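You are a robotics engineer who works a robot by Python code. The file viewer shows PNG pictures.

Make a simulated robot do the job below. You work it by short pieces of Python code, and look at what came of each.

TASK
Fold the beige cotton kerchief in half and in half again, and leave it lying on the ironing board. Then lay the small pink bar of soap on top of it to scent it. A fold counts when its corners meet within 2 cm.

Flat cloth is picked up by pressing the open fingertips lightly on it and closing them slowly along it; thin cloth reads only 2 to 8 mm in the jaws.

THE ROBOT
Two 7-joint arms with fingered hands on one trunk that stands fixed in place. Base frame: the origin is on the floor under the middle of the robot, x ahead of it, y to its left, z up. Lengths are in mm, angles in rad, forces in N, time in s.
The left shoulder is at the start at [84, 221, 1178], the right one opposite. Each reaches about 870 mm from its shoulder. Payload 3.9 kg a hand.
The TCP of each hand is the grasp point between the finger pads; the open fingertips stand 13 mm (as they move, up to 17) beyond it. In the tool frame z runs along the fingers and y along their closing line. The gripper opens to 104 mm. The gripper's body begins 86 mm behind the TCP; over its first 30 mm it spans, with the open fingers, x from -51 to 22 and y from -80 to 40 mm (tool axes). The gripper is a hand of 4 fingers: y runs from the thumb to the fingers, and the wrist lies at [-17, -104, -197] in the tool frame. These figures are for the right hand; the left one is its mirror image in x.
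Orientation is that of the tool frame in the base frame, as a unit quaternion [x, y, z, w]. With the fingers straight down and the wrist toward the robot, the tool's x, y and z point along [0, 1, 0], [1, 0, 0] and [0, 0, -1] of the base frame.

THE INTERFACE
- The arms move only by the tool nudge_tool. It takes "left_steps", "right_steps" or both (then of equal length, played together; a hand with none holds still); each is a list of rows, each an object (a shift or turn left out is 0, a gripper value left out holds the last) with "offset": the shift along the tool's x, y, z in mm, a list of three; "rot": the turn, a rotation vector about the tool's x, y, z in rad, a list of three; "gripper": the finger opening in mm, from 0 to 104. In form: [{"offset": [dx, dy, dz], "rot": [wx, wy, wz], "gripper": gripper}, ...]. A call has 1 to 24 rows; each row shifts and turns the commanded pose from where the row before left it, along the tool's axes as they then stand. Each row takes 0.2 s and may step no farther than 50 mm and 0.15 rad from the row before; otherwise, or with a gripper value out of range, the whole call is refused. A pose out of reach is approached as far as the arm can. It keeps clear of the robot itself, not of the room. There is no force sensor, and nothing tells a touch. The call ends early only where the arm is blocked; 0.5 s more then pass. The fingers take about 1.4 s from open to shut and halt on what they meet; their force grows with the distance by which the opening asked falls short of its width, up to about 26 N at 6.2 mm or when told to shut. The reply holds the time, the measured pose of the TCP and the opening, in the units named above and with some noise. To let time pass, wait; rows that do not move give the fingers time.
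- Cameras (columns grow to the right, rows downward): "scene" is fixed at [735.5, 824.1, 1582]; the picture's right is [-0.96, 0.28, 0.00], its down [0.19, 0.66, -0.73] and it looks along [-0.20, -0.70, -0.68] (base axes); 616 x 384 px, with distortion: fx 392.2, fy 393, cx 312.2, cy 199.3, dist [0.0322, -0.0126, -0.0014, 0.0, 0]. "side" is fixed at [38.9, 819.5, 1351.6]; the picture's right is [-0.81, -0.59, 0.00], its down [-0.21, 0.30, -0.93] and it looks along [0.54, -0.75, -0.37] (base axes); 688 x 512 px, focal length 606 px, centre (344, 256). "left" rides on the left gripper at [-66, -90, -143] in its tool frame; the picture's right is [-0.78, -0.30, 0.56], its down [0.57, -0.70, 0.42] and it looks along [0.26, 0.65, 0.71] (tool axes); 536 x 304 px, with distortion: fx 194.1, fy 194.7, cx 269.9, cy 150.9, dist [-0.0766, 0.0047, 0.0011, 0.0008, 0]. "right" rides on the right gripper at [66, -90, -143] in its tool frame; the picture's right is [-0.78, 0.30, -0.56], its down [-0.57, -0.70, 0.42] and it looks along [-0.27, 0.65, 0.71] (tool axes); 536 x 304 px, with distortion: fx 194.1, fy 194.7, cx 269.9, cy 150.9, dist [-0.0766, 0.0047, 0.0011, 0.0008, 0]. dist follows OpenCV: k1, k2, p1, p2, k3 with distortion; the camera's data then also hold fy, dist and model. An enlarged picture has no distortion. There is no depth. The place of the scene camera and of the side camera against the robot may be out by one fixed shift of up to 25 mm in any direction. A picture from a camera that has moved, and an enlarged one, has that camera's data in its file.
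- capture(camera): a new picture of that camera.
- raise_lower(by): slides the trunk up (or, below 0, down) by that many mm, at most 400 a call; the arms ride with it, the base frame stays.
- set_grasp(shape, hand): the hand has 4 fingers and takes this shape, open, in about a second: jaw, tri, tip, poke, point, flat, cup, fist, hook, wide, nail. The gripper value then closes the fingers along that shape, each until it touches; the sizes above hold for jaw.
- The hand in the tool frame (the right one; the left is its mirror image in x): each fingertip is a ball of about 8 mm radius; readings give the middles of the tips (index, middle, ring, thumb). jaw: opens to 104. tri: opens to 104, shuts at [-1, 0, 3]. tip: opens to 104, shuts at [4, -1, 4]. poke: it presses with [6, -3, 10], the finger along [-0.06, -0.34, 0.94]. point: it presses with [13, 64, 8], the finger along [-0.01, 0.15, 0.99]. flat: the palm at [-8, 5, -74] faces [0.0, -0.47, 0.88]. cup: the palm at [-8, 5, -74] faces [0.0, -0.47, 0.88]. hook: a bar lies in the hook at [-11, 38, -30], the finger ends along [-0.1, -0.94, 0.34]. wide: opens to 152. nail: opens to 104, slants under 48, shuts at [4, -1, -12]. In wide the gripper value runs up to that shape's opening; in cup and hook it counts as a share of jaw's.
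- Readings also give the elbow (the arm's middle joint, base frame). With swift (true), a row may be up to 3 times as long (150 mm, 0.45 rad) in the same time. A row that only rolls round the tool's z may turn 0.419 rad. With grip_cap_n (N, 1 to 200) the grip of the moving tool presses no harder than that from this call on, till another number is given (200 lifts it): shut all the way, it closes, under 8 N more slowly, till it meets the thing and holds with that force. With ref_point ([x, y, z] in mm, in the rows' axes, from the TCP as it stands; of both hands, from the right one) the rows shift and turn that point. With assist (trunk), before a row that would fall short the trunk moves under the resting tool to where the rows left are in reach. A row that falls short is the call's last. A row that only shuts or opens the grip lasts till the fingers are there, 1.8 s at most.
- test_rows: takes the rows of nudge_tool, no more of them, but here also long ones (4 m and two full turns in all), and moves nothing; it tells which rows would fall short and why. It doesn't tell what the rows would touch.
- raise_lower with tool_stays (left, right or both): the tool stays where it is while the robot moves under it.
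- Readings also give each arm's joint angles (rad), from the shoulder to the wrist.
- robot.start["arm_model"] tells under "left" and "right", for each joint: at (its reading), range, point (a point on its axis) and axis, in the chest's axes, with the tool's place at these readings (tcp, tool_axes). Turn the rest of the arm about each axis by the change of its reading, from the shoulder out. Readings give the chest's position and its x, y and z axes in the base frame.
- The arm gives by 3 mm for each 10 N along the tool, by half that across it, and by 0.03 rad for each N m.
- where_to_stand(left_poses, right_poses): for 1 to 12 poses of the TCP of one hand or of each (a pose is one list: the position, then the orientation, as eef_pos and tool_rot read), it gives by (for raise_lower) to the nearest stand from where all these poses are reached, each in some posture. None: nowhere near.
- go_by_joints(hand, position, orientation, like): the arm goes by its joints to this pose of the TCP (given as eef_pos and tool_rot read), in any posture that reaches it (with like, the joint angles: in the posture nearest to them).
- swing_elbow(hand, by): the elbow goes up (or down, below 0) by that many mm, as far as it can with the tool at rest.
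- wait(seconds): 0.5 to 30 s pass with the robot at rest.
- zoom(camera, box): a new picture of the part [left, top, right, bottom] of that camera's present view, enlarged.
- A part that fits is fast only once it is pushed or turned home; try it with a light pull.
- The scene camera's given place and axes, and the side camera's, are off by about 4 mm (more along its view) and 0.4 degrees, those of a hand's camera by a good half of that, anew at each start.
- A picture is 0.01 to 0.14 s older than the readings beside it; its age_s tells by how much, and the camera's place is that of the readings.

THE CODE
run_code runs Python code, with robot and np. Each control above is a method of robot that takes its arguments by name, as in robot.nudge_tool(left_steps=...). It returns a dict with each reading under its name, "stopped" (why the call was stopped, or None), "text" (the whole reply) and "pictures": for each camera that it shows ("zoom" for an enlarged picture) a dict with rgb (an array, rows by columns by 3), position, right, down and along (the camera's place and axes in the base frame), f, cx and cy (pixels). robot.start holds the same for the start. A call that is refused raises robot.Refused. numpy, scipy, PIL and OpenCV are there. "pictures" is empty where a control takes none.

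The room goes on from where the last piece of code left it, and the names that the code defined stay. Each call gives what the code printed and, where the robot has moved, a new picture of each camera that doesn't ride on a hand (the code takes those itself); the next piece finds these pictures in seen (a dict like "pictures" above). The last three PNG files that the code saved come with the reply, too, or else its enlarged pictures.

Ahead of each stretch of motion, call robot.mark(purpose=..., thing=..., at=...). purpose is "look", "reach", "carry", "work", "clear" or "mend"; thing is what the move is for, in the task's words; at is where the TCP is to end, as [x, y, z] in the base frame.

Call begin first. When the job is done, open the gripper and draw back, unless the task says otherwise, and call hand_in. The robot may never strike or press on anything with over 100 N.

Request:
begin()

```text
The code runs in /workdir/runs/start0.
time_s: 0.0
left_eef_pos: [473.4, 368.4, 1266.5]
left_tool_rot: [0.708, 0.707, 0.0, 0.0]
left_finger_gap: 103.5
left_shape: jaw
left_fingertips: [[-11.9, 58.7, 3.6], [11.1, 60.6, 3.7], [35.2, 59.9, -0.5], [0.2, -60.4, 1.0]]
left_joint angles: [0.756, 1.307, 0.244, 2.025, 1.408, -2.004, 0.599]
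left_elbow: [205.4, 483.6, 1165.2]
right_eef_pos: [617.4, -121.2, 1185.0]
right_tool_rot: [0.707, 0.707, -0.001, 0.0]
right_finger_gap: 103.6
right_shape: jaw
right_fingertips: [[11.5, 59.0, 2.6], [-10.4, 59.8, 3.8], [-34.9, 59.7, -0.1], [0.0, -60.1, 1.1]]
right_joint angles: [1.194, 0.691, -0.478, 1.801, 0.843, -1.915, 0.871]
right_elbow: [349.4, -335.6, 1140.9]
trunk travel left (down, up): [-625.0, 315.0]
chest position: [0.2, -0.5, 1171.0]
chest axes: [[1.0, 0.0, -0.0002], [0.0, 1.0, -0.0001], [0.0002, 0.0001, 1.0]]
at 0 s; pictures: scene, side
```

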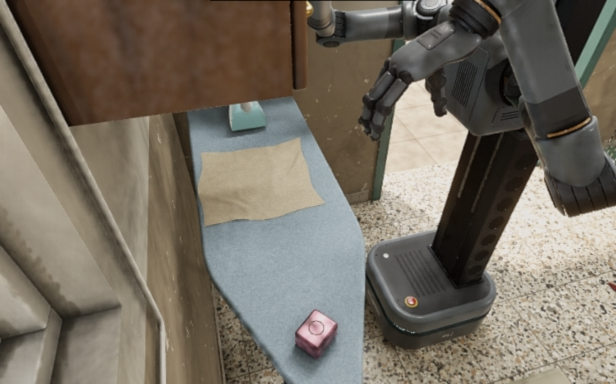

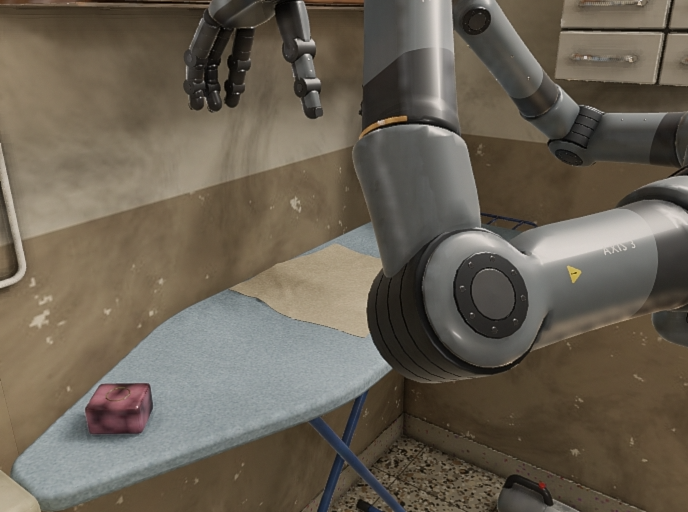

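```python
from PIL import Image
import json
print(robot.start.keys())
print(robot.start['arm_model'])
print({k:(v if k!='rgb' else v.shape) for k,v in robot.start['pictures']['scene'].items()})
P={}
for c in ['left','right']:
    r=robot.capture(camera=c)
    P[c]=r['pictures'][c]
    print({k:(v if k!='rgb' else v.shape) for k,v in P[c].items()})
    Image.fromarray(P[c]['rgb']).resize((1072,608),Image.LANCZOS).save(c+'.png')
z=robot.zoom(camera='scene',box=[170,90,350,240])
Z1=z['pictures']['zoom']
print({k:(v if k!='rgb' else v.shape) for k,v in Z1.items()})
Image.fromarray(Z1['rgb']).save('z1.png')
```

```text
dict_keys(['stopped', 'text', 'time_s', 'left_eef_pos', 'left_tool_rot', 'left_finger_gap', 'left_shape', 'left_fingertips', 'left_joint angles', 'left_elbow', 'right_eef_pos', 'right_tool_rot', 'right_finger_gap', 'right_shape', 'right_fingertips', 'right_joint angles', 'right_elbow', 'trunk travel left (down, up)', 'chest position', 'chest axes', 'pictures', 'arm_model'])
{'left': {'at': [0.7566, 1.30795, 0.2447, 2.02545, 1.40813, -2.00434, 0.59795], 'range': [[-1.15192, 2.96706], [-0.40143, 2.56563], [-2.56563, 2.56563], [0.03491, 2.51327], [-2.86234, 2.86234], [-2.00713, 2.00713], [-3.00197, 3.00197]], 'point': [[69.8, 153.4, 0.1], [83.9, 221.3, 5.5], [115.7, 301.3, -5.0], [206.6, 484.6, -5.1], [261.6, 452.1, 88.2], [369.6, 384.6, 291.4], [402.7, 384.6, 247.5]], 'axis': [[0.0001, -0.9553, -0.2956], [0.7271, -0.2029, 0.6559], [-0.3663, -0.9226, 0.1206], [0.7395, -0.3673, -0.564], [-0.3465, 0.5106, -0.7869], [-0.4497, -0.8266, -0.3384], [-0.6016, 0.0002, 0.7988]], 'slides': [False, False, False, False, False, False, False], 'tcp': [474.0, 367.7, 94.8], 'tool_axes': [[0.0, 1.0, -0.0003], [1.0, 0.0, -0.0003], [-0.0003, -0.0003, -1.0]]}, 'right': {'at': [1.19381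, 0.69115, -0.47822, 1.80083, 0.84247, -1.91445, 0.87162], 'range': [[-1.15192, 2.96706], [-0.40143, 2.56563], [-2.56563, 2.56563], [0.03491, 2.51327], [-2.86234, 2.86234], [-2.00713, 2.00713], [-3.00197, 3.00197]], 'point': [[69.8, -153.6, 0.1], [88.9, -219.3, 12.5], [163.4, -259.6, -6.0], [352.0, -334.9, -31.0], [410.9, -265.5, 36.0], [513.7, -138.2, 211.3], [546.8, -138.2, 167.4]], 'axis': [[-0.0001, -0.9554, 0.2954], [-0.368, -0.2747, -0.8883], [0.8596, -0.4648, -0.2124], [-0.1454, -0.6209, 0.7703], [0.281, 0.7206, 0.6339], [0.6112, -0.6436, 0.4607], [0.6019, 0.0001, -0.7985]], 'slides': [False, False, False, False, False, False, False], 'tcp': [618.2, -121.3, 14.8], 'tool_axes': [[0.0, 1.0, 0.0001], [1.0, 0.0, 0.0002], [0.0002, 0.0001, -1.0]]}}
{'position': array([ 735.5,  824.1, 1582. ]), 'right': array([-0.96  ,  0.2802,  0.    ]), 'down': array([ 0.1914,  0.6559, -0.7302]), 'along': array([-0.2046, -0.7009, -0.6833]), 'f': 392.2, 'cx': 312.2, 'cy': 199.3, 'fy': 393.0, 'dist': array([ 0.0322, -0.0126, -0.0014,  0.    ,  0.    ]), 'model': 'radial', 'age_s': 0.038, 'rgb': (384, 616, 3)}
{'position': array([ 383.6,  302.1, 1409.9]), 'right': array([-0.2952, -0.776 , -0.5573]), 'down': array([-0.7022,  0.5718, -0.4243]), 'along': array([ 0.6479,  0.2661, -0.7137]), 'f': 194.1, 'cx': 269.9, 'cy': 150.9, 'fy': 194.7, 'dist': array([-0.0766,  0.0047,  0.0011,  0.0008,  0.    ]), 'model': 'radial', 'age_s': 0.042, 'rgb': (304, 536, 3)}
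{'position': array([ 528.4,  -54.9, 1329.6]), 'right': array([ 0.298 , -0.7749,  0.5574]), 'down': array([-0.7013, -0.5739, -0.423 ]), 'along': array([ 0.6477, -0.2649, -0.7144]), 'f': 194.1, 'cx': 269.9, 'cy': 150.9, 'fy': 194.7, 'dist': array([-0.0766,  0.0047,  0.0011,  0.0008,  0.    ]), 'model': 'radial', 'age_s': 0.039, 'rgb': (304, 536, 3)}
{'position': array([ 735.5,  824.1, 1582. ]), 'right': array([-0.96  ,  0.2802,  0.    ]), 'down': array([ 0.1914,  0.6559, -0.7302]), 'along': array([-0.2046, -0.7009, -0.6833]), 'f': 1011.4, 'cx': 441.8, 'cy': 280.1, 'age_s': 0.038, 'rgb': (385, 616, 3)}
at 0 s; pictures: left.png, right.png, z1.png
```

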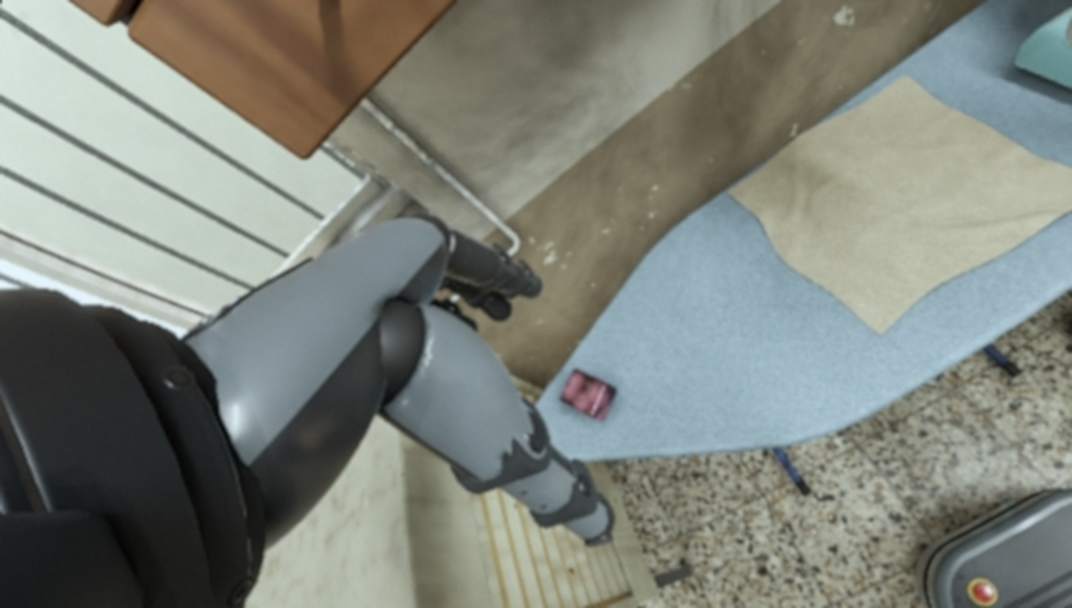

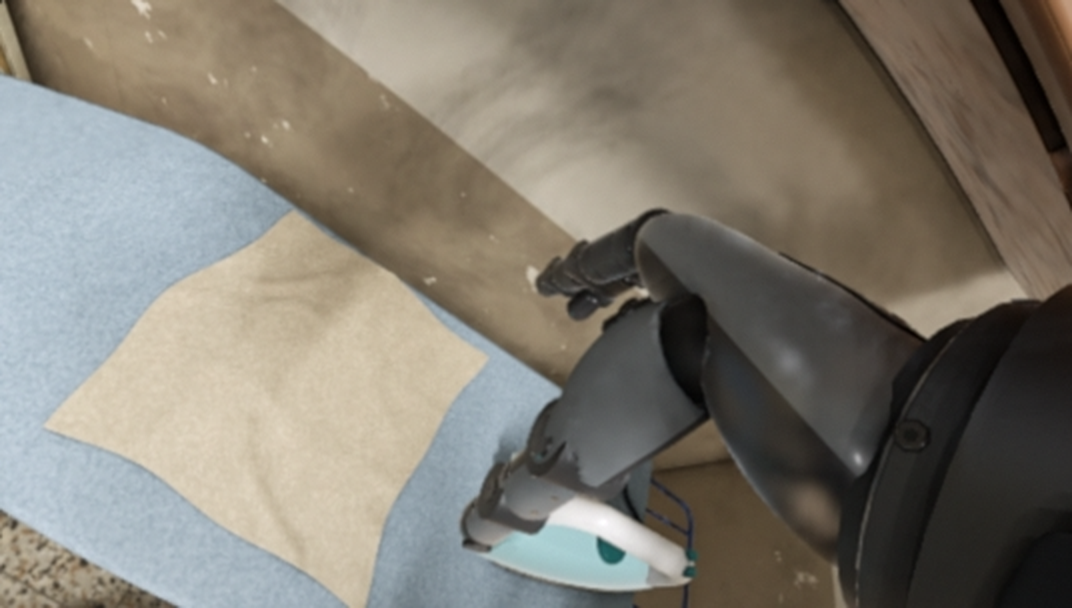

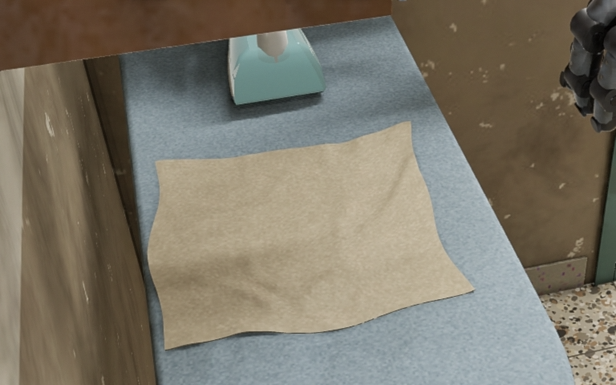

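```python
import cv2
from scipy.spatial.transform import Rotation as Rot
np.set_printoptions(precision=1,suppress=True)
def ray(p,u,v):
    K=np.array([[p['f'],0,p['cx']],[0,p.get('fy',p['f']),p['cy']],[0,0,1.]])
    d=np.array(p['dist'],float) if 'dist' in p and p['dist'] is not None else np.zeros(5)
    xy=cv2.undistortPointsIter(np.array([[[u,v]]],float),K,d,None,None,(cv2.TERM_CRITERIA_COUNT|cv2.TERM_CRITERIA_EPS,100,1e-9))[0,0]
    r=xy[0]*np.array(p['right'])+xy[1]*np.array(p['down'])+np.array(p['along'])
    return np.array(p['position'],float),r/np.linalg.norm(r)
def proj(p,X):
    X=np.atleast_2d(np.array(X,float))-np.array(p['position'])
    c=np.stack([X@np.array(p['right']),X@np.array(p['down']),X@np.array(p['along'])],1)
    K=np.array([[p['f'],0,p['cx']],[0,p.get('fy',p['f']),p['cy']],[0,0,1.]])
    d=np.array(p['dist'],float) if 'dist' in p and p['dist'] is not None else np.zeros(5)
    return cv2.projectPoints(c,np.zeros(3),np.zeros(3),K,d)[0][:,0]
def onz(p,u,v,z):
    o,r=ray(p,u,v); return o+r*(z-o[2])/r[2]
def tri(obs):
    A=np.zeros((3,3));b=np.zeros(3);R=[]
    for p,u,v in obs:
        o,r=ray(p,u,v);M=np.eye(3)-np.outer(r,r);A+=M;b+=M@o;R.append((o,M))
    X=np.linalg.solve(A,b)
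    return X,[round(float(np.linalg.norm(M@(X-o))),1) for o,M in R]
def zoom(c,box,name=None,s=1):
    z=robot.zoom(camera=c,box=box)['pictures']['zoom']
    if name:
        im=Image.fromarray(z['rgb'])
        if s!=1: im=im.resize((int(im.width*s),int(im.height*s)),Image.LANCZOS)
        im.save(name)
    return z
ZR=zoom('right',[0,85,280,304],'zr.png',2)
ZL=zoom('left',[340,20,536,185],'zl.png',2)
ZS=zoom('side',[210,220,390,350],'zs.png',1.5)
for z in (ZR,ZL,ZS): print(z['rgb'].shape,z['f'],z['cx'],z['cy'])
```

```text
(306, 536, 3) 207.8 391.1 89.0
(306, 536, 3) 282.9 3.2 247.2
(512, 688, 3) 2317.7 512.2 145.2
at 0 s; pictures: zr.png, zl.png, zs.png
```

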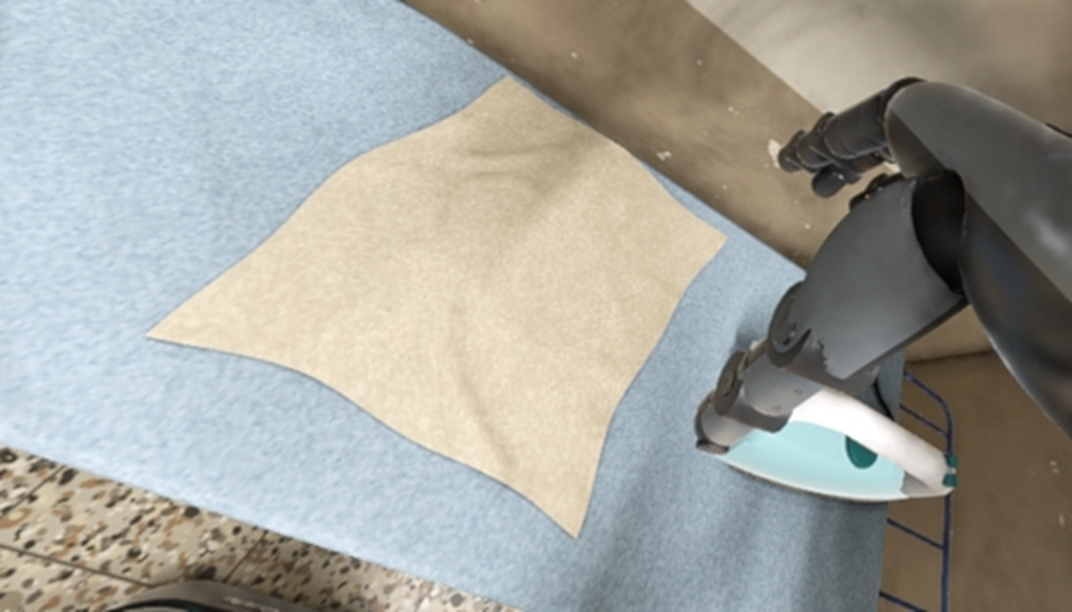

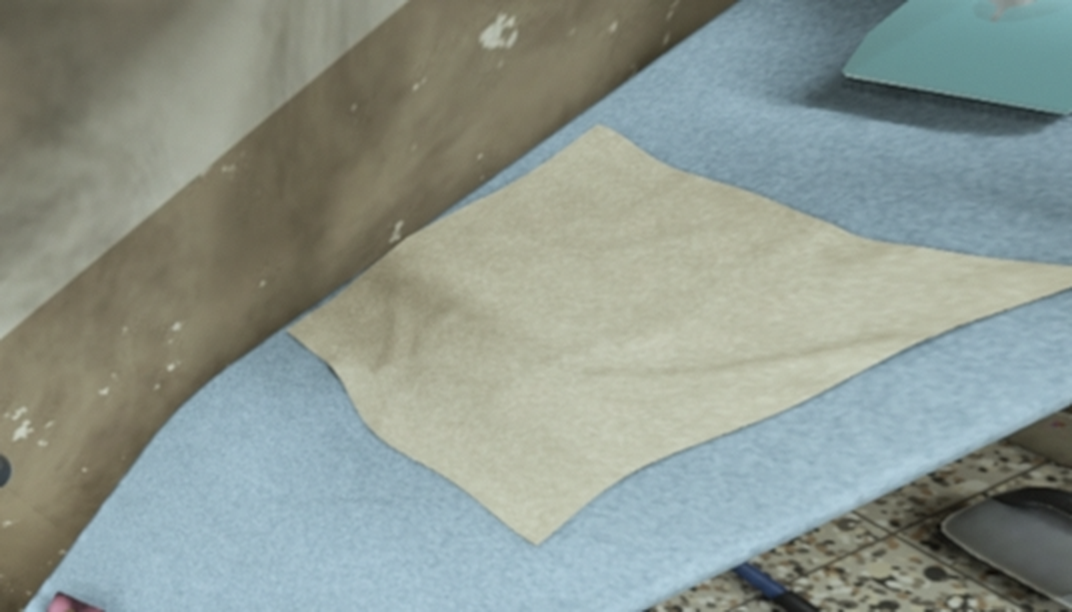

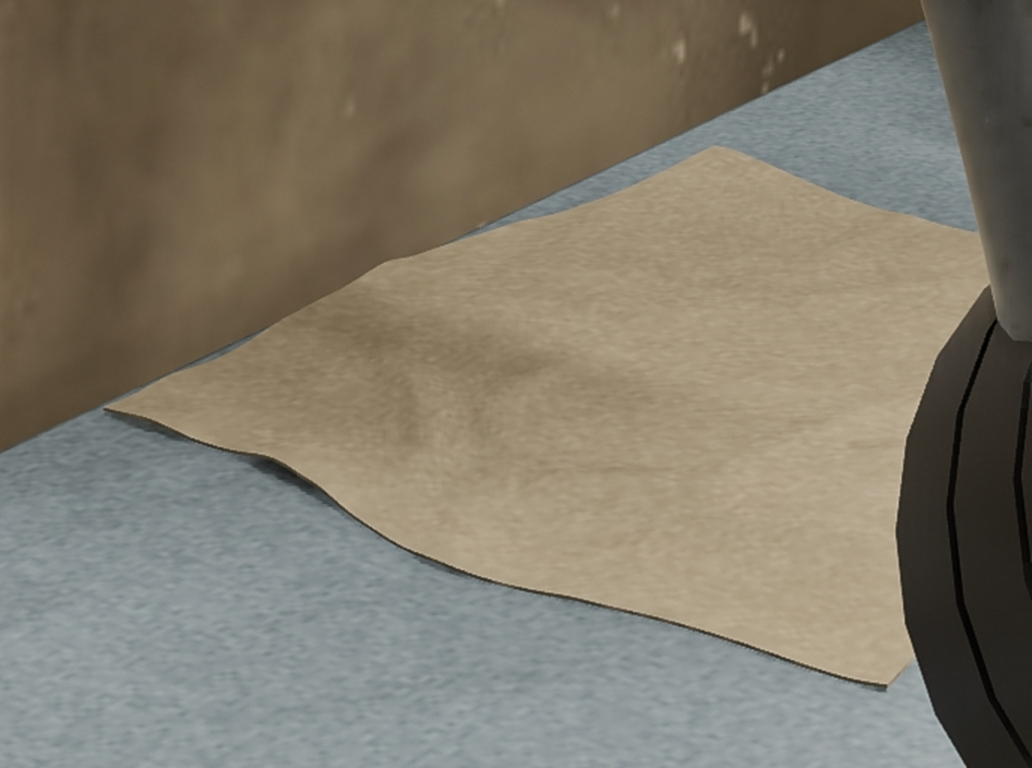

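```python
def h(u,s=2): return (u+0.5)/s-0.5
obs={
'FL':dict(R=(ZR,h(509),h(75)),L=(ZL,h(287),h(332)),sc=(Z1,165,348),sd=(ZS,h(104,1.5),h(408,1.5))),
'FR':dict(R=(ZR,h(727),h(237)),L=(ZL,h(600),h(124)),sc=(Z1,156,160),sd=(ZS,h(716,1.5),h(145,1.5))),
'NL':dict(R=(ZR,h(146),h(335)),L=(ZL,h(537),h(544)),sc=(Z1,474,291),sd=(ZS,h(887,1.5),h(685,1.5))),
'NR':dict(R=(ZR,h(577),h(538)),sc=(Z1,410,121)),
}
for k,o in obs.items():
    print(k,'all',*tri(list(o.values())))
    if 'L' in o:
        print('  hands',*tri([o['R'],o['L']]))
        print('  fixed',*tri([o['sc'],o['sd']]))
ZS2=zoom('side',[60,360,180,450],'zs2.png',1)
ZC2=zoom('scene',[275,295,365,370],'zc2.png',1)
ZL2=zoom('left',[265,170,325,225],'zl2.png',1)
```

```text
FL all [807.1 125.1 886.6] [6.4, 6.5, 4.4, 3.8]
  hands [821.  126.8 872.1] [0.7, 0.7]
  fixed [802.5 126.  887.8] [1.9, 1.9]
FR all [ 789.1 -176.4  889.1] [4.6, 7.3, 3.4, 5.5]
  hands [ 805.  -185.6  870.4] [1.0, 1.0]
  fixed [ 786.  -178.2  888.6] [3.0, 3.0]
NL all [505.5 129.2 885.2] [4.7, 6.9, 6.4, 6.8]
  hands [511.2 130.  879.2] [1.9, 1.9]
  fixed [499.3 130.4 886.8] [3.5, 3.5]
NR all [ 488.4 -178.5  881.7] [5.0, 5.0]
at 0 s; pictures: zs2.png, zc2.png, zl2.png
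```

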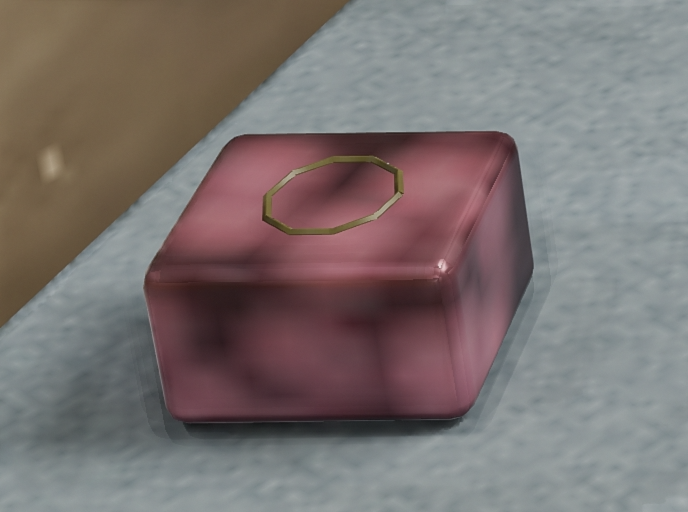

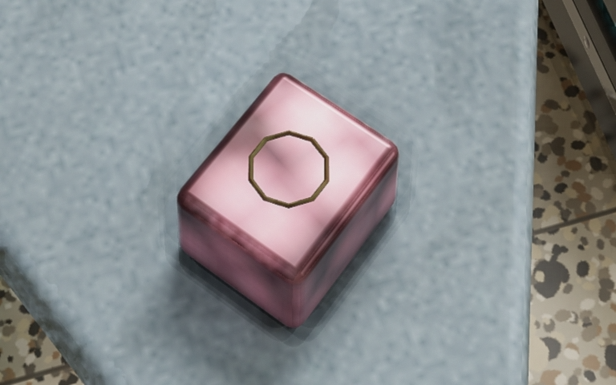

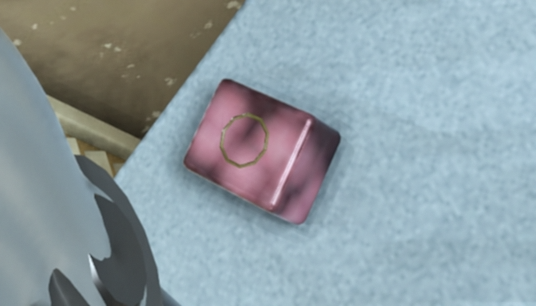

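```python
ZS3=zoom('side',[225,270,300,330],'zs3.png',1.5)
ZC3=zoom('scene',[195,180,330,240],'zc3.png',2)
r=robot.capture(camera='side'); SD=r['pictures']['side']
r=robot.capture(camera='scene'); SC=r['pictures']['scene']
Image.fromarray(SC['rgb']).resize((1232,768),Image.LANCZOS).save('sc.png')
```

```text
at 0 s; pictures: zs3.png, zc3.png, sc.png
```

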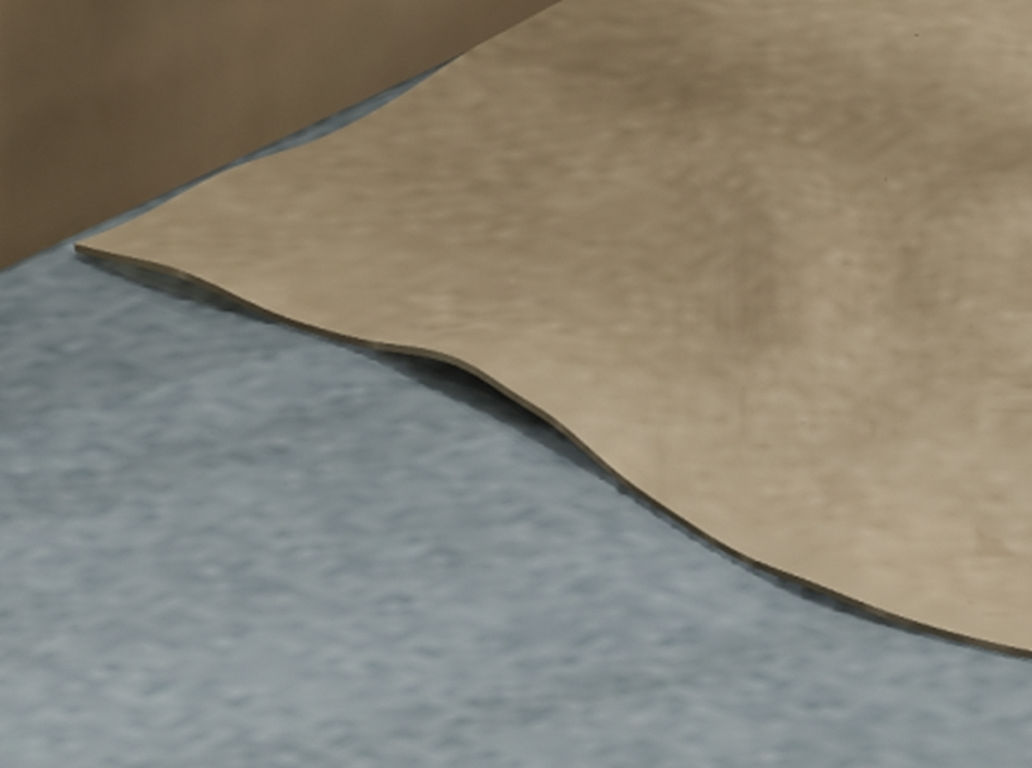

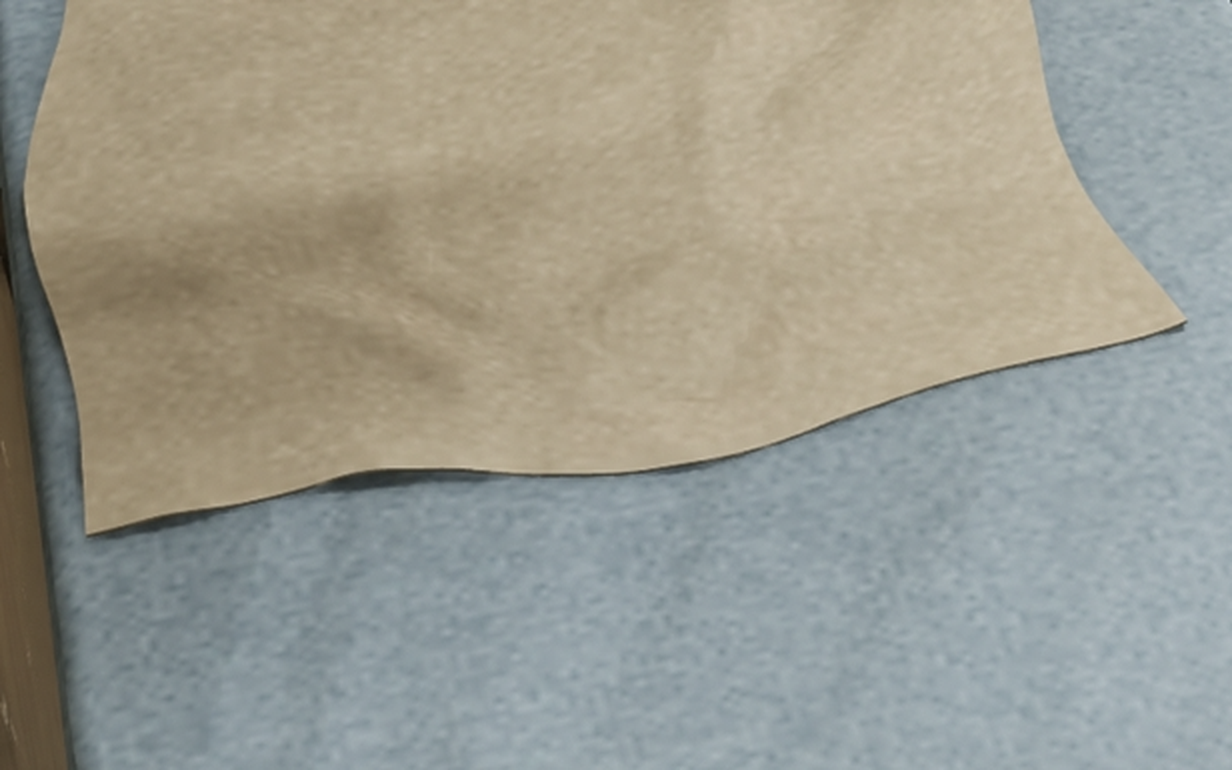

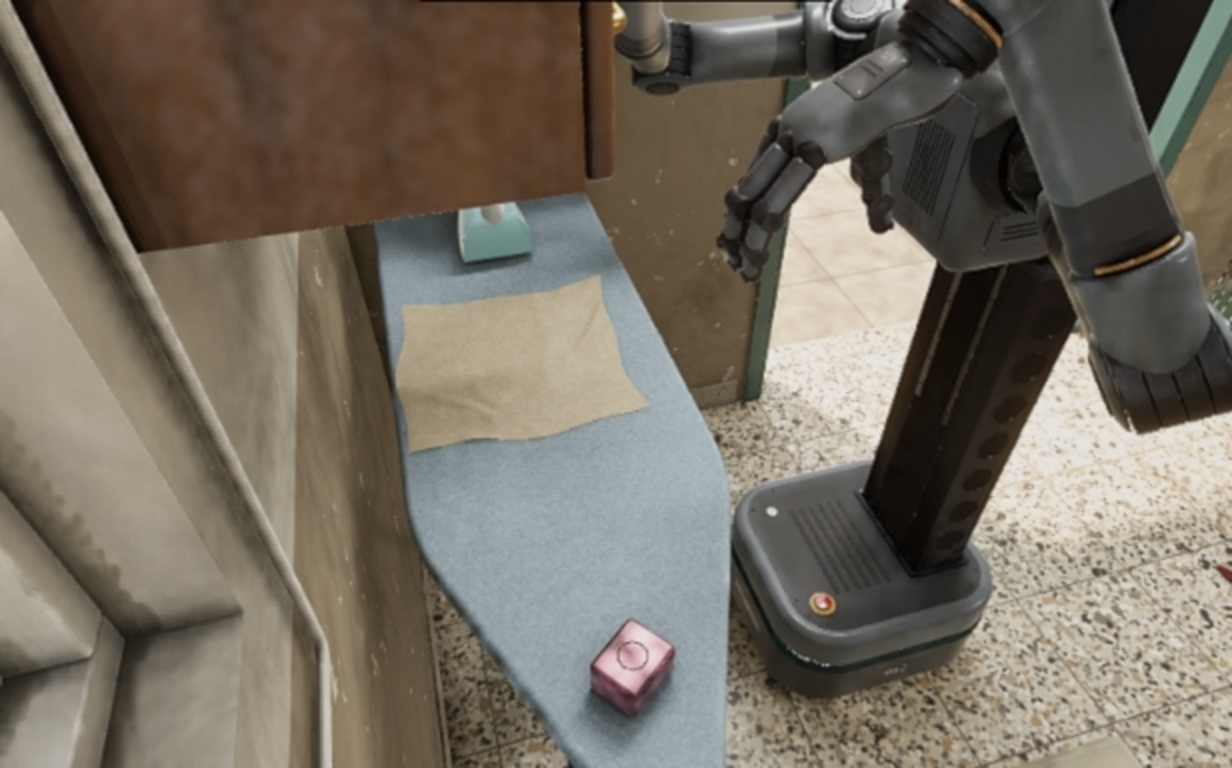

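```python
from scipy.optimize import least_squares
PL,PR=P['left'],P['right']
pts={
'FL':[('R',ZR,h(509),h(75)),('L',ZL,h(287),h(332)),('sc',ZC3,h(86),h(535)),('sd',ZS3,h(75,1.5),h(246,1.5))],
'FR':[('R',ZR,h(727),h(237)),('L',ZL,h(600),h(124)),('sc',Z1,156,160),('sd',ZS,h(716,1.5),h(145,1.5))],
'NL':[('R',ZR,h(146),h(335)),('L',ZL,h(537),h(544)),('sc',ZC3,h(1187),h(321)),('sd',ZS,h(887,1.5),h(685,1.5))],
'NR':[('R',ZR,h(577),h(538)),('sc',Z1,410,121)],
'ring':[('L',ZL2,244,140),('sc',ZC2,289,169),('sd',ZS2,333,195)],
'ironF':[('L',ZL,h(843),h(76)),('sc',Z1,235,104)],
'ironN':[('L',ZL,h(1065),h(114)),('sc',Z1,323,91)],
'wall1':[('L',ZL,h(499),h(32)),('R',PR,h(533),h(274)),('sd',SD,295.5,204)],
'wall2':[('L',ZL,h(397),h(232)),('R',ZR,h(664),h(155))],
'cab':[('L',PL,h(304),h(158)),('sc',SC,h(140),h(252))],
}
for k,o in pts.items(): print(k,*tri([x[1:] for x in o]))
def corr(p,t,w):
    q=dict(p);Rm=Rot.from_rotvec(w).as_matrix()
    q['position']=np.array(p['position'])+t
    for k in ('right','down','along'): q[k]=Rm@np.array(p[k])
    return q
```

```text
FL [807.7 125.3 885.7] [6.3, 6.1, 4.7, 4.3]
FR [ 789.1 -176.4  889.1] [4.6, 7.3, 3.4, 5.5]
NL [505.1 129.2 885.9] [5.2, 7.2, 6.7, 6.4]
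NR [ 488.4 -178.5  881.7] [5.0, 5.0]
ring [629.7 475.9 926. ] [5.4, 4.3, 3.2]
ironF [ 684.9 -234.8  906.6] [0.3, 0.3]
ironN [ 577.9 -234.9  906.5] [0.5, 0.5]
wall1 [ 886.9 -162.   966.6] [6.1, 3.1, 5.6]
wall2 [907.1 -61.7 796.7] [0.8, 0.8]
cab [ 839.7  503.9 1364.8] [37.6, 37.6]
at 0 s; pictures: none, as the robot has not moved
```

```python
pts.pop('cab')
cams=['R','L','sc','sd']
def fit(pts,flat=['FL','FR','NL','NR']):
    names=list(pts)
    X0=np.array([tri([x[1:] for x in pts[k]])[0] for k in names])
    def unpack(v):
        return v[:3],{c:(v[3+6*i:6+6*i],v[6+6*i:9+6*i]) for i,c in enumerate(cams)},v[27],v[28:].reshape(-1,3)
    def res(v):
        S,C,zb,X=unpack(v);r=list(S/14)
        for c in cams:
            st,sw=(1.6,0.0025) if c in 'RL' else (3,0.0045)
            r+=list(C[c][0]/st)+list(C[c][1]/sw)
        for k,x in zip(names,X):
            for c,p,u,vv in pts[k]:
                q=corr(p,C[c][0]+(S if c in('sc','sd') else 0),C[c][1])
                o,d=ray(q,u,vv);e=(x-o)-d*((x-o)@d);r+=list(e/1.0)
            if k in flat: r.append((x[2]-zb)/0.7)
        return np.array(r)
    s=least_squares(res,np.r_[np.zeros(27),880,X0.ravel()],x_scale=np.r_[np.ones(3),np.tile([1,1,1,.002,.002,.002],4),1,np.ones(X0.size)])
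    S,C,zb,X=unpack(s.x);cov=np.linalg.inv(s.jac.T@s.jac)
    print('S',S,'zb',zb,'+-',np.sqrt(cov[27,27]),'cost',2*s.cost)
    for c in cams: print(c,C[c][0],C[c][1]*1000)
    for k,x in zip(names,X): print(k,x)
    return S,C,zb,dict(zip(names,X))
S,C,zb,X=fit(pts)
def cf(c,p): return corr(p,C[c][0]+(S if c in('sc','sd') else 0),C[c][1])
def onax(p,u,v,ax,val):
    o,r=ray(p,u,v); return o+r*(val-o[ax])/r[ax]
q=cf('sc',SC)
a=onax(q,h(140),h(252),0,905);print('cab back',a)
print('cab front',onax(q,h(612),h(178),1,a[1]),onax(q,h(585),h(192),1,a[1]),'knob',ray(q,h(620),h(18)))
print(tri([(cf('L',PL),h(304),h(158)),(q,h(612),h(178))]))
print('board', [onz(q,h(u),h(v),zb) for u,v in [(375,228),(398,420),(410,520),(570,765),(722,760),(727,480),(700,410),(587,195)]])
qs=cf('sc',ZC2);qd=cf('sd',ZS2)
zt=X['ring'][2]
print('soap',[onz(qs,u,v,zt) for u,v in [(283,71),(401,148),(300,281),(175,198)]])
```

```text
S [11.9 -0.5 -4.7] zb 881.9719552596421 +- 3.1043372474564466 cost 20.508750837185715
R [ 0.5  1.  -1.2] [ 1.4 -0.6  0.8]
L [-0.7 -1.   1.2] [-2.6 -0.1 -0.5]
sc [ 0.9 -1.3  0.2] [-1.5  1.5 -0.8]
sd [-0.4  1.3 -0.5] [ 1.9 -0.2  0. ]
FL [814.8 125.5 881.7]
FR [ 797.8 -180.2  882.3]
NL [510.8 129.  882.2]
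NR [ 494.7 -177.4  881.7]
ring [638.4 475.9 920. ]
ironF [ 694.7 -256.6  891.5]
ironN [ 585.2 -259.6  889.1]
wall1 [ 894.9 -164.2  960.9]
wall2 [899.4 -59.6 807.3]
cab back [ 905.   370.9 1328.8]
cab front [ 624.5  370.9 1335.5] [ 642.7  370.9 1328.4] knob (array([ 748.3,  822.3, 1577.5]), array([-0.3, -0.9, -0.3]))
(array([ 639.8,  425.9, 1365.4]), [0.4, 0.4])
board [array([ 823.6, -415.4,  882. ]), array([823.4,  63.7, 882. ]), array([823. , 228.8, 882. ]), array([713.6, 537.6, 882. ]), array([585.9, 570.5, 882. ]), array([462.2, 273.1, 882. ]), array([451.3, 153.1, 882. ]), array([ 452.7, -426.7,  882. ])]
soap [array([629.2, 438. , 920. ]), array([597.8, 479.3, 920. ]), array([646.5, 516.1, 920. ]), array([679.5, 475.2, 920. ])]
at 0 s; pictures: none, as the robot has not moved
```

```python
def ortho(p,z,x0=430,x1=860,y0=-300,y1=200,s=2,name=None,grid=50):
    xs=np.arange(x1,x0,-1/s);ys=np.arange(y1,y0,-1/s)
    XX,YY=np.meshgrid(xs,ys,indexing='ij')
    Pp=np.stack([XX.ravel(),YY.ravel(),np.full(XX.size,z)],1)-np.array(p['position'])
    a,b,c=Pp@np.array(p['right']),Pp@np.array(p['down']),Pp@np.array(p['along'])
    x,y=a/c,b/c
    if p.get('dist') is not None:
        k1,k2,p1,p2,k3=p['dist'];r2=x*x+y*y;f=1+k1*r2+k2*r2*r2
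        x,y=x*f+2*p1*x*y+p2*(r2+2*x*x),y*f+p1*(r2+2*y*y)+2*p2*x*y
    u=(p['f']*x+p['cx']);v=(p.get('fy',p['f'])*y+p['cy']);u[c<=0]=-10
    im=cv2.remap(p['rgb'],u.reshape(XX.shape).astype('f4'),v.reshape(XX.shape).astype('f4'),cv2.INTER_CUBIC)
    if grid:
        ov=im.copy()
        for gx in range(int(np.ceil(x0/grid)*grid),int(x1),grid):
            r=int((x1-gx)*s);cv2.line(ov,(0,r),(im.shape[1],r),(255,0,0),1);cv2.putText(im,str(gx),(2,r-2),0,0.4,(255,255,0),1)
        for gy in range(int(np.ceil(y0/grid)*grid),int(y1),grid):
            r=int((y1-gy)*s);cv2.line(ov,(r,0),(r,im.shape[0]),(255,0,0),1);cv2.putText(im,str(gy),(r+2,10),0,0.4,(255,255,0),1)
        im=cv2.addWeighted(im,0.75,ov,0.25,0)
    if name: Image.fromarray(im).save(name)
    return im
ortho(cf('R',ZR),zb,name='o1.png')
ZI=zoom('right',[220,220,380,304],'zi.png',1.5)
ZI2=zoom('scene',[215,90,285,140],'zi2.png',1)
```

```text
at 0 s; pictures: o1.png, zi.png, zi2.png
```

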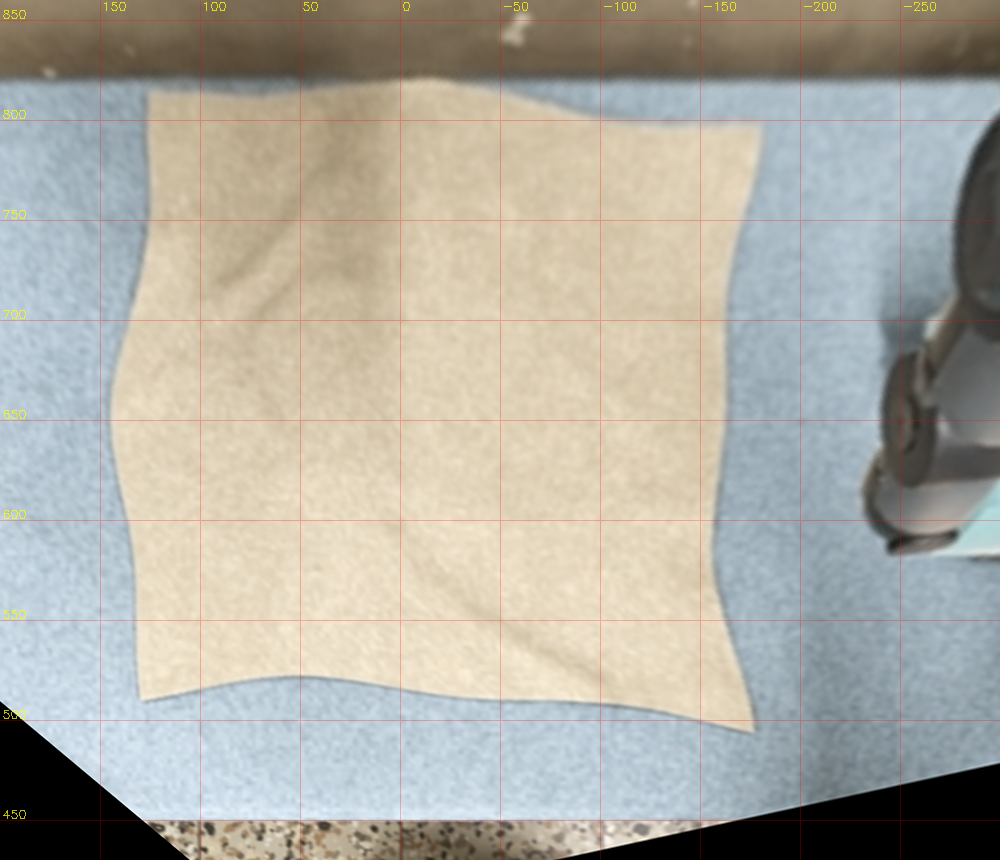

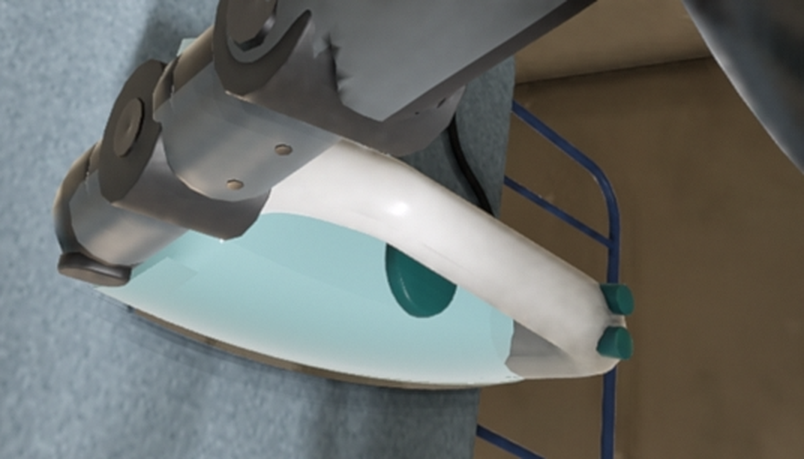

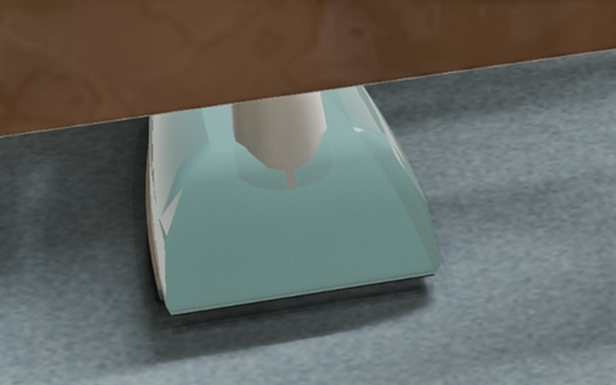

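```python
q=cf('R',ZI)
print('iron handle',[onax(q,h(u,1.5),h(v,1.5),0,640) for u,v in [(400,207),(620,320),(500,265)]])
R0=Rot.from_matrix(np.array([[0,1,0],[1,0,0],[0,0,-1.]]).T)
def ori(pitch=0,yaw=0,roll=0):
    # pitch>0: fingers point forward (along the yawed heading); roll>0: fingers point to the left
    return Rot.from_euler('z',yaw,degrees=True)*Rot.from_euler('x',roll,degrees=True)*Rot.from_euler('y',-pitch,degrees=True)*R0
print(ori(30).apply([0,0,1])*100,ori(0,0,30).apply([0,0,1])*100)
def rd(n=6):
    rs=[robot.capture(camera='left') for _ in range(n)]
    o={}
    for hd in('left','right'):
        o[hd]=dict(p=np.mean([r[hd+'_eef_pos'] for r in rs],0),sd=np.std([r[hd+'_eef_pos'] for r in rs],0),R=Rot.from_quat([r[hd+'_tool_rot'] for r in rs]).mean(),
          tips=np.mean([r[hd+'_fingertips'] for r in rs],0),gap=np.mean([r[hd+'_finger_gap'] for r in rs]),el=np.array(rs[-1][hd+'_elbow']),j=np.array(rs[-1][hd+'_joint angles']))
        o[hd]['tw']=o[hd]['p']+o[hd]['R'].apply(o[hd]['tips'])
    o['t']=rs[-1]['time_s'];o['chest']=rs[-1]['chest position']
    return o
r=robot.capture(camera='left');print(r.keys())
try:
    m=rd();print(m)
except Exception as e: print('ERR',e)
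```

```text
iron handle [array([ 640. , -329.2,  999.8]), array([ 640. , -447.5, 1014.9]), array([ 640. , -389.1,  999.4])]
[ 50.    0.  -86.6] [  0.   50.  -86.6]
dict_keys(['stopped', 'text', 'taken', 'pictures'])
ERR 'left_eef_pos'
at 0 s; pictures: none, as the robot has not moved
```

```python
print(r['text'],r['taken'])
print([robot.capture(camera='left')['pictures']['left']['position'] for _ in range(4)])
st=robot.start
CP={hd:[np.array(st[hd+'_eef_pos'],float),R0,104.] for hd in('left','right')}
CP['left'][0]=np.array([473.7,368.0,1266.2]);CP['right'][0]=np.array([617.8,-121.3,1185.4])
def torows(hd,poses,start=None):
    p,Rr,g=start or CP[hd];rows=[]
    for (p2,R2,g2) in poses:
        row={'offset':[float(x) for x in Rr.inv().apply(np.array(p2)-p)],'rot':[float(x) for x in (Rr.inv()*R2).as_rotvec()]}
        if g2 is not None and abs(g2-g)>1e-6: row['gripper']=float(g2);g=g2
        rows.append(row);p,Rr=np.array(p2,float),R2
    return rows,[p,Rr,g]
LOG=[]
def show(r):
    for hd in('left','right'):
        p=np.array(r[hd+'_eef_pos']);Rr=Rot.from_quat(r[hd+'_tool_rot'])
        print(hd,'p',p,'err',p-CP[hd][0],'rot err mrad',(Rr*CP[hd][1].inv()).as_rotvec()*1000,'gap',r[hd+'_finger_gap'],'elbow',r[hd+'_elbow'])
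        print('   tips',np.array(r[hd+'_fingertips']).tolist(),'tipz',(p+Rr.apply(r[hd+'_fingertips']))[:,2],'j',np.round(r[hd+'_joint angles'],2).tolist())
    print('t',r['time_s'],'stopped',r['stopped'],'chest',r['chest position'])
def go(left=None,right=None,test=False,quiet=False,**kw):
    a={};new={}
    for hd,ps in(('left',left),('right',right)):
        if ps is not None: a[hd+'_steps'],new[hd]=torows(hd,ps)
    if test:
        r=robot.test_rows(**a);print(r['text']);return r
    r=robot.nudge_tool(**a,**kw);CP.update(new);LOG.append(r)
    if not quiet or r['stopped']: show(r)
    if r['stopped']: print(r['text'])
    return r
def bez(ctrl,s):
    c=[np.array(x,float) for x in ctrl]
    while len(c)>1: c=[a+(b-a)*s for a,b in zip(c[:-1],c[1:])]
    return c[0]
def ease(n,k=0.7):
    t=np.arange(1,n+1)/n; return k*(3*t*t-2*t**3)+(1-k)*t
def curve(hd,ctrl,R1,g1,n,k=0.7,start=None):
    p0,Ra,g0=start or CP[hd];ctrl=[p0]+list(ctrl)
    ss=np.linspace(0,1,200);pp=np.array([bez(ctrl,s) for s in ss]);L=np.r_[0,np.cumsum(np.linalg.norm(np.diff(pp,axis=0),axis=1))]
    w=(R1*Ra.inv()).as_rotvec();out=[];gl=g0
    for e in ease(n,k):
        p=bez(ctrl,np.interp(e*L[-1],L,ss)) if L[-1]>1e-6 else p0
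        g=g0+(g1-g0)*e
        if e>1-1e-9: g=g1
        elif abs(g-gl)<3.2 or abs(g1-g)<3.2: g=gl
        gl=g;out.append((p,Rot.from_rotvec(w*e)*Ra,g))
    return out
A_L=curve('left',[(560,250,1080),(777,105,1040),(777,105,930)],R0,40,16)
A_R=curve('right',[(680,-135,1090),(760,-153,1030),(760,-153,930)],R0,40,16)
print(np.array([np.r_[a[0],b[0],a[2]] for a,b in zip(A_L,A_R)]))
go(A_L+[(np.array([777,105,893.]),R0,40)],A_R+[(np.array([760,-153,893.]),R0,40)],test=True);
```

```text
taken 
[array([ 383.6,  302.1, 1409.9]), array([ 383.6,  302.1, 1409.9]), array([ 383.6,  302.1, 1409.9]), array([ 383.6,  302.1, 1409.9])]
[[ 479.1  360.8 1255.1  622.2 -122.3 1178.8  104. ]
 [ 488.1  349.5 1238.5  629.1 -123.8 1168.7   99.7]
 [ 500.9  334.5 1217.9  638.3 -125.8 1155.9   96.3]
 [ 517.7  316.2 1194.6  649.6 -128.3 1140.8   92.2]
 [ 538.6  295.2 1170.1  662.6 -131.2 1123.9   87.6]
 [ 563.   272.1 1145.3  677.  -134.4 1105.8   82.6]
 [ 590.3  247.7 1121.   692.  -137.8 1086.6   77.4]
 [ 619.7  222.8 1097.6  707.  -141.1 1066.7   72. ]
 [ 650.1  198.3 1075.1  721.2 -144.3 1046.1   66.6]
 [ 680.2  174.9 1053.2  733.9 -147.1 1025.3   61.4]
 [ 708.8  153.4 1031.7  744.1 -149.4 1004.4   56.4]
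 [ 734.4  134.7 1009.9  751.6 -151.1  984.4   51.8]
 [ 755.3  120.   987.4  756.4 -152.2  966.    47.7]
 [ 769.3  110.2  964.6  758.9 -152.7  950.2   44.3]
 [ 775.8  105.8  944.2  759.8 -153.   938.    44.3]
 [ 777.   105.   930.   760.  -153.   930.    40. ]]
every row is in reach
left fingertips at the last pose, as now bent (base frame): [[836.0, 93.0, 891.0], [837.0, 116.0, 890.0], [837.0, 140.0, 894.0], [717.0, 105.0, 893.0]]
right fingertips at the last pose, as now bent (base frame): [[819.0, -141.0, 892.0], [820.0, -164.0, 891.0], [819.0, -188.0, 895.0], [700.0, -153.0, 894.0]]
at 0 s; pictures: scene, side
```

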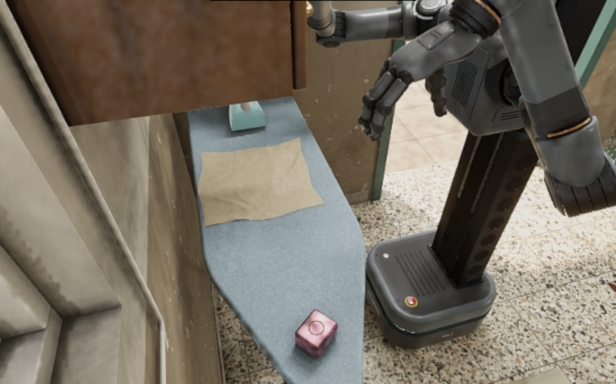

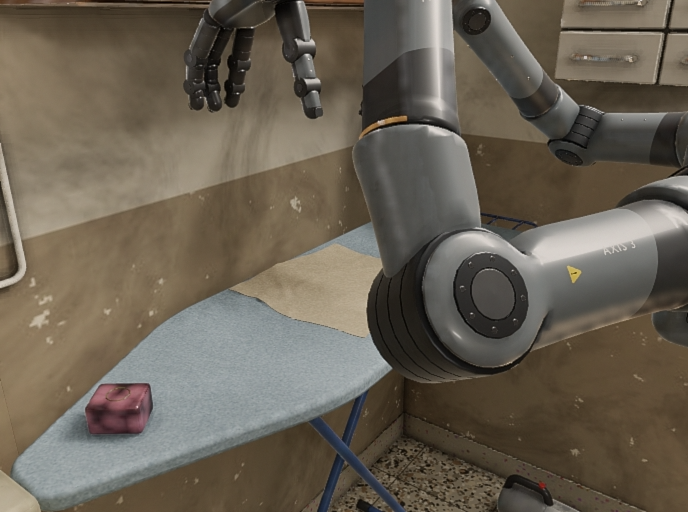

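```python
robot.mark(purpose='reach',thing='beige cotton kerchief (far corners)',at=[777,105,897])
r=go(A_L,A_R)
def cap(c,name=None,s=2):
    p=robot.capture(camera=c)['pictures'][c]
    if name: Image.fromarray(p['rgb']).resize((int(p['rgb'].shape[1]*s),int(p['rgb'].shape[0]*s)),Image.LANCZOS).save(name)
    return p
L1=cap('left','l.png');R1=cap('right','r.png')
```

```text
left p [779.2 106.7 931.7] err [2.2 1.7 1.7] rot err mrad [ 1.4  1.4 -1.4] gap 41.2 elbow [360.2, 279.1, 1099.8]
   tips [[-8.3, 26.5, 4.3], [11.2, 27.3, 4.1], [32.0, 28.1, -0.2], [0.3, -28.2, 3.5]] tipz [927.4 927.6 931.9 928.2] j [1.15, 0.48, -0.93, 1.06, 0.72, -1.13, 0.78]
right p [ 760.5 -152.   931.6] err [0.5 1.  1.6] rot err mrad [0.  2.8 0. ] gap 57.1 elbow [337.2, -309.6, 1072.2]
   tips [[12.6, 55.0, 3.4], [-10.5, 28.0, 2.8], [-32.0, 28.3, 0.0], [-0.4, -30.4, 3.1]] tipz [928.  928.7 931.5 928.6] j [1.0, 0.56, -0.76, 1.23, 0.64, -1.2, 0.71]
t 3.7 stopped None chest [0.1, 1.0, 1175.6]
at 4 s; pictures: scene, side, l.png, r.png
```

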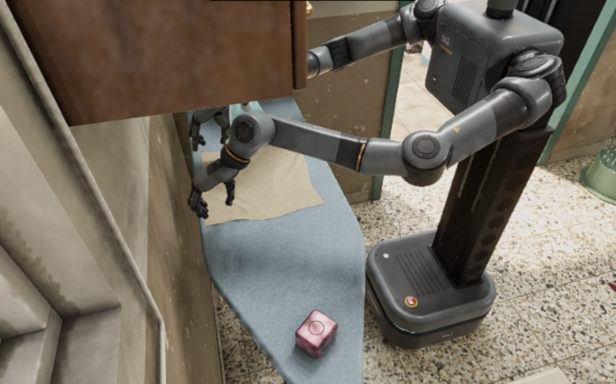

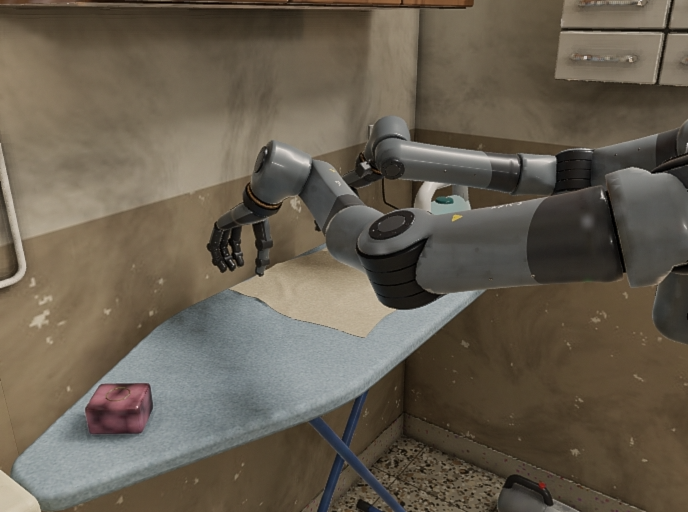

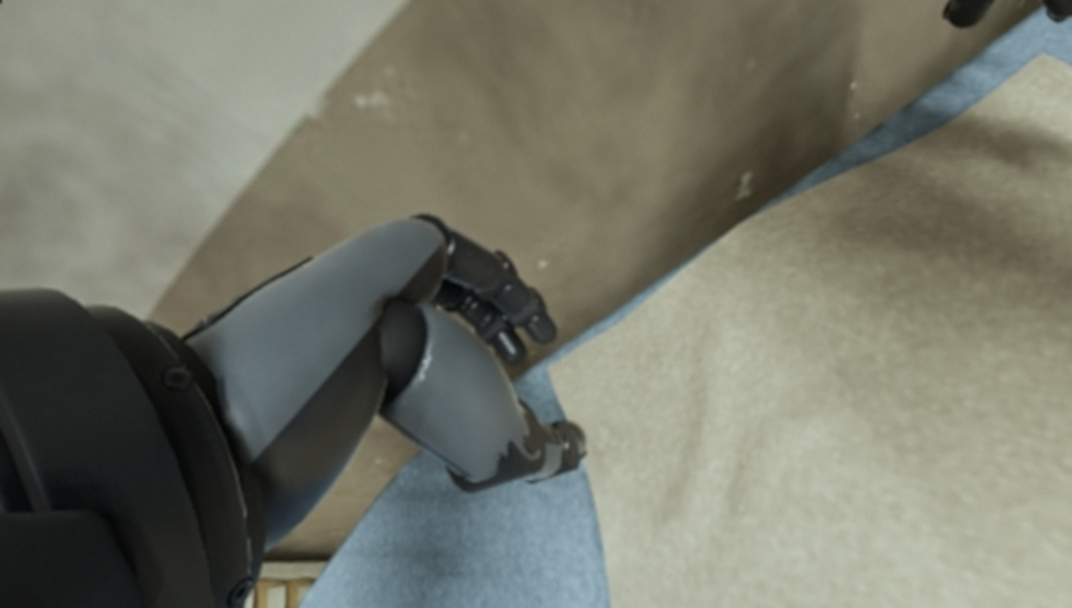

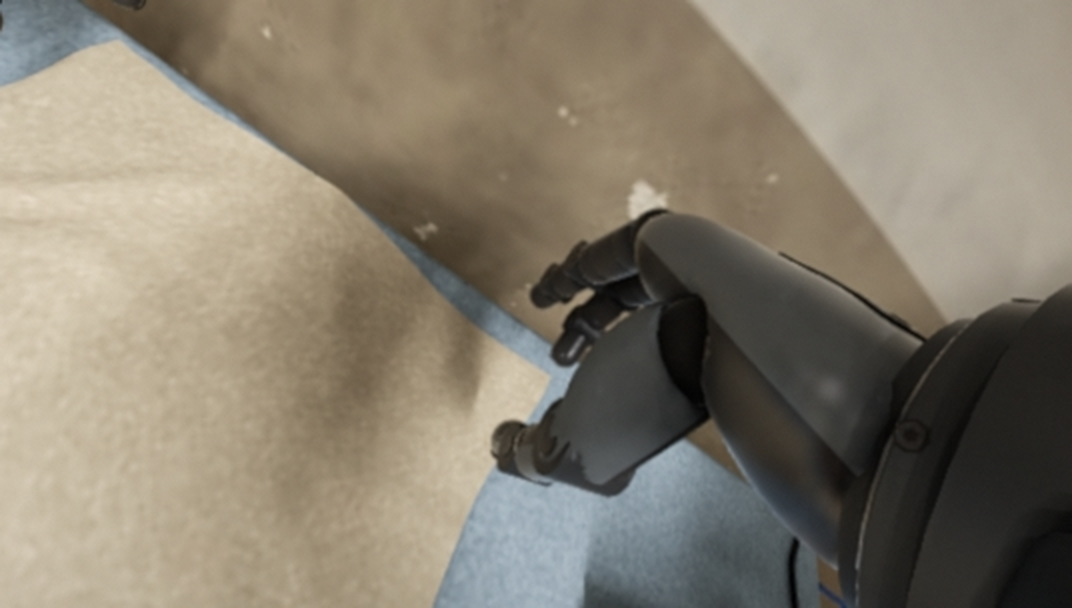

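```python
ZR1=zoom('right',[230,110,330,250],'a.png',2)
ZL1=zoom('left',[230,130,310,250],'b.png',2)
ZS4=zoom('side',[300,110,490,270],'c.png',1.5)
```

```text
at 5 s; pictures: a.png, b.png, c.png
```

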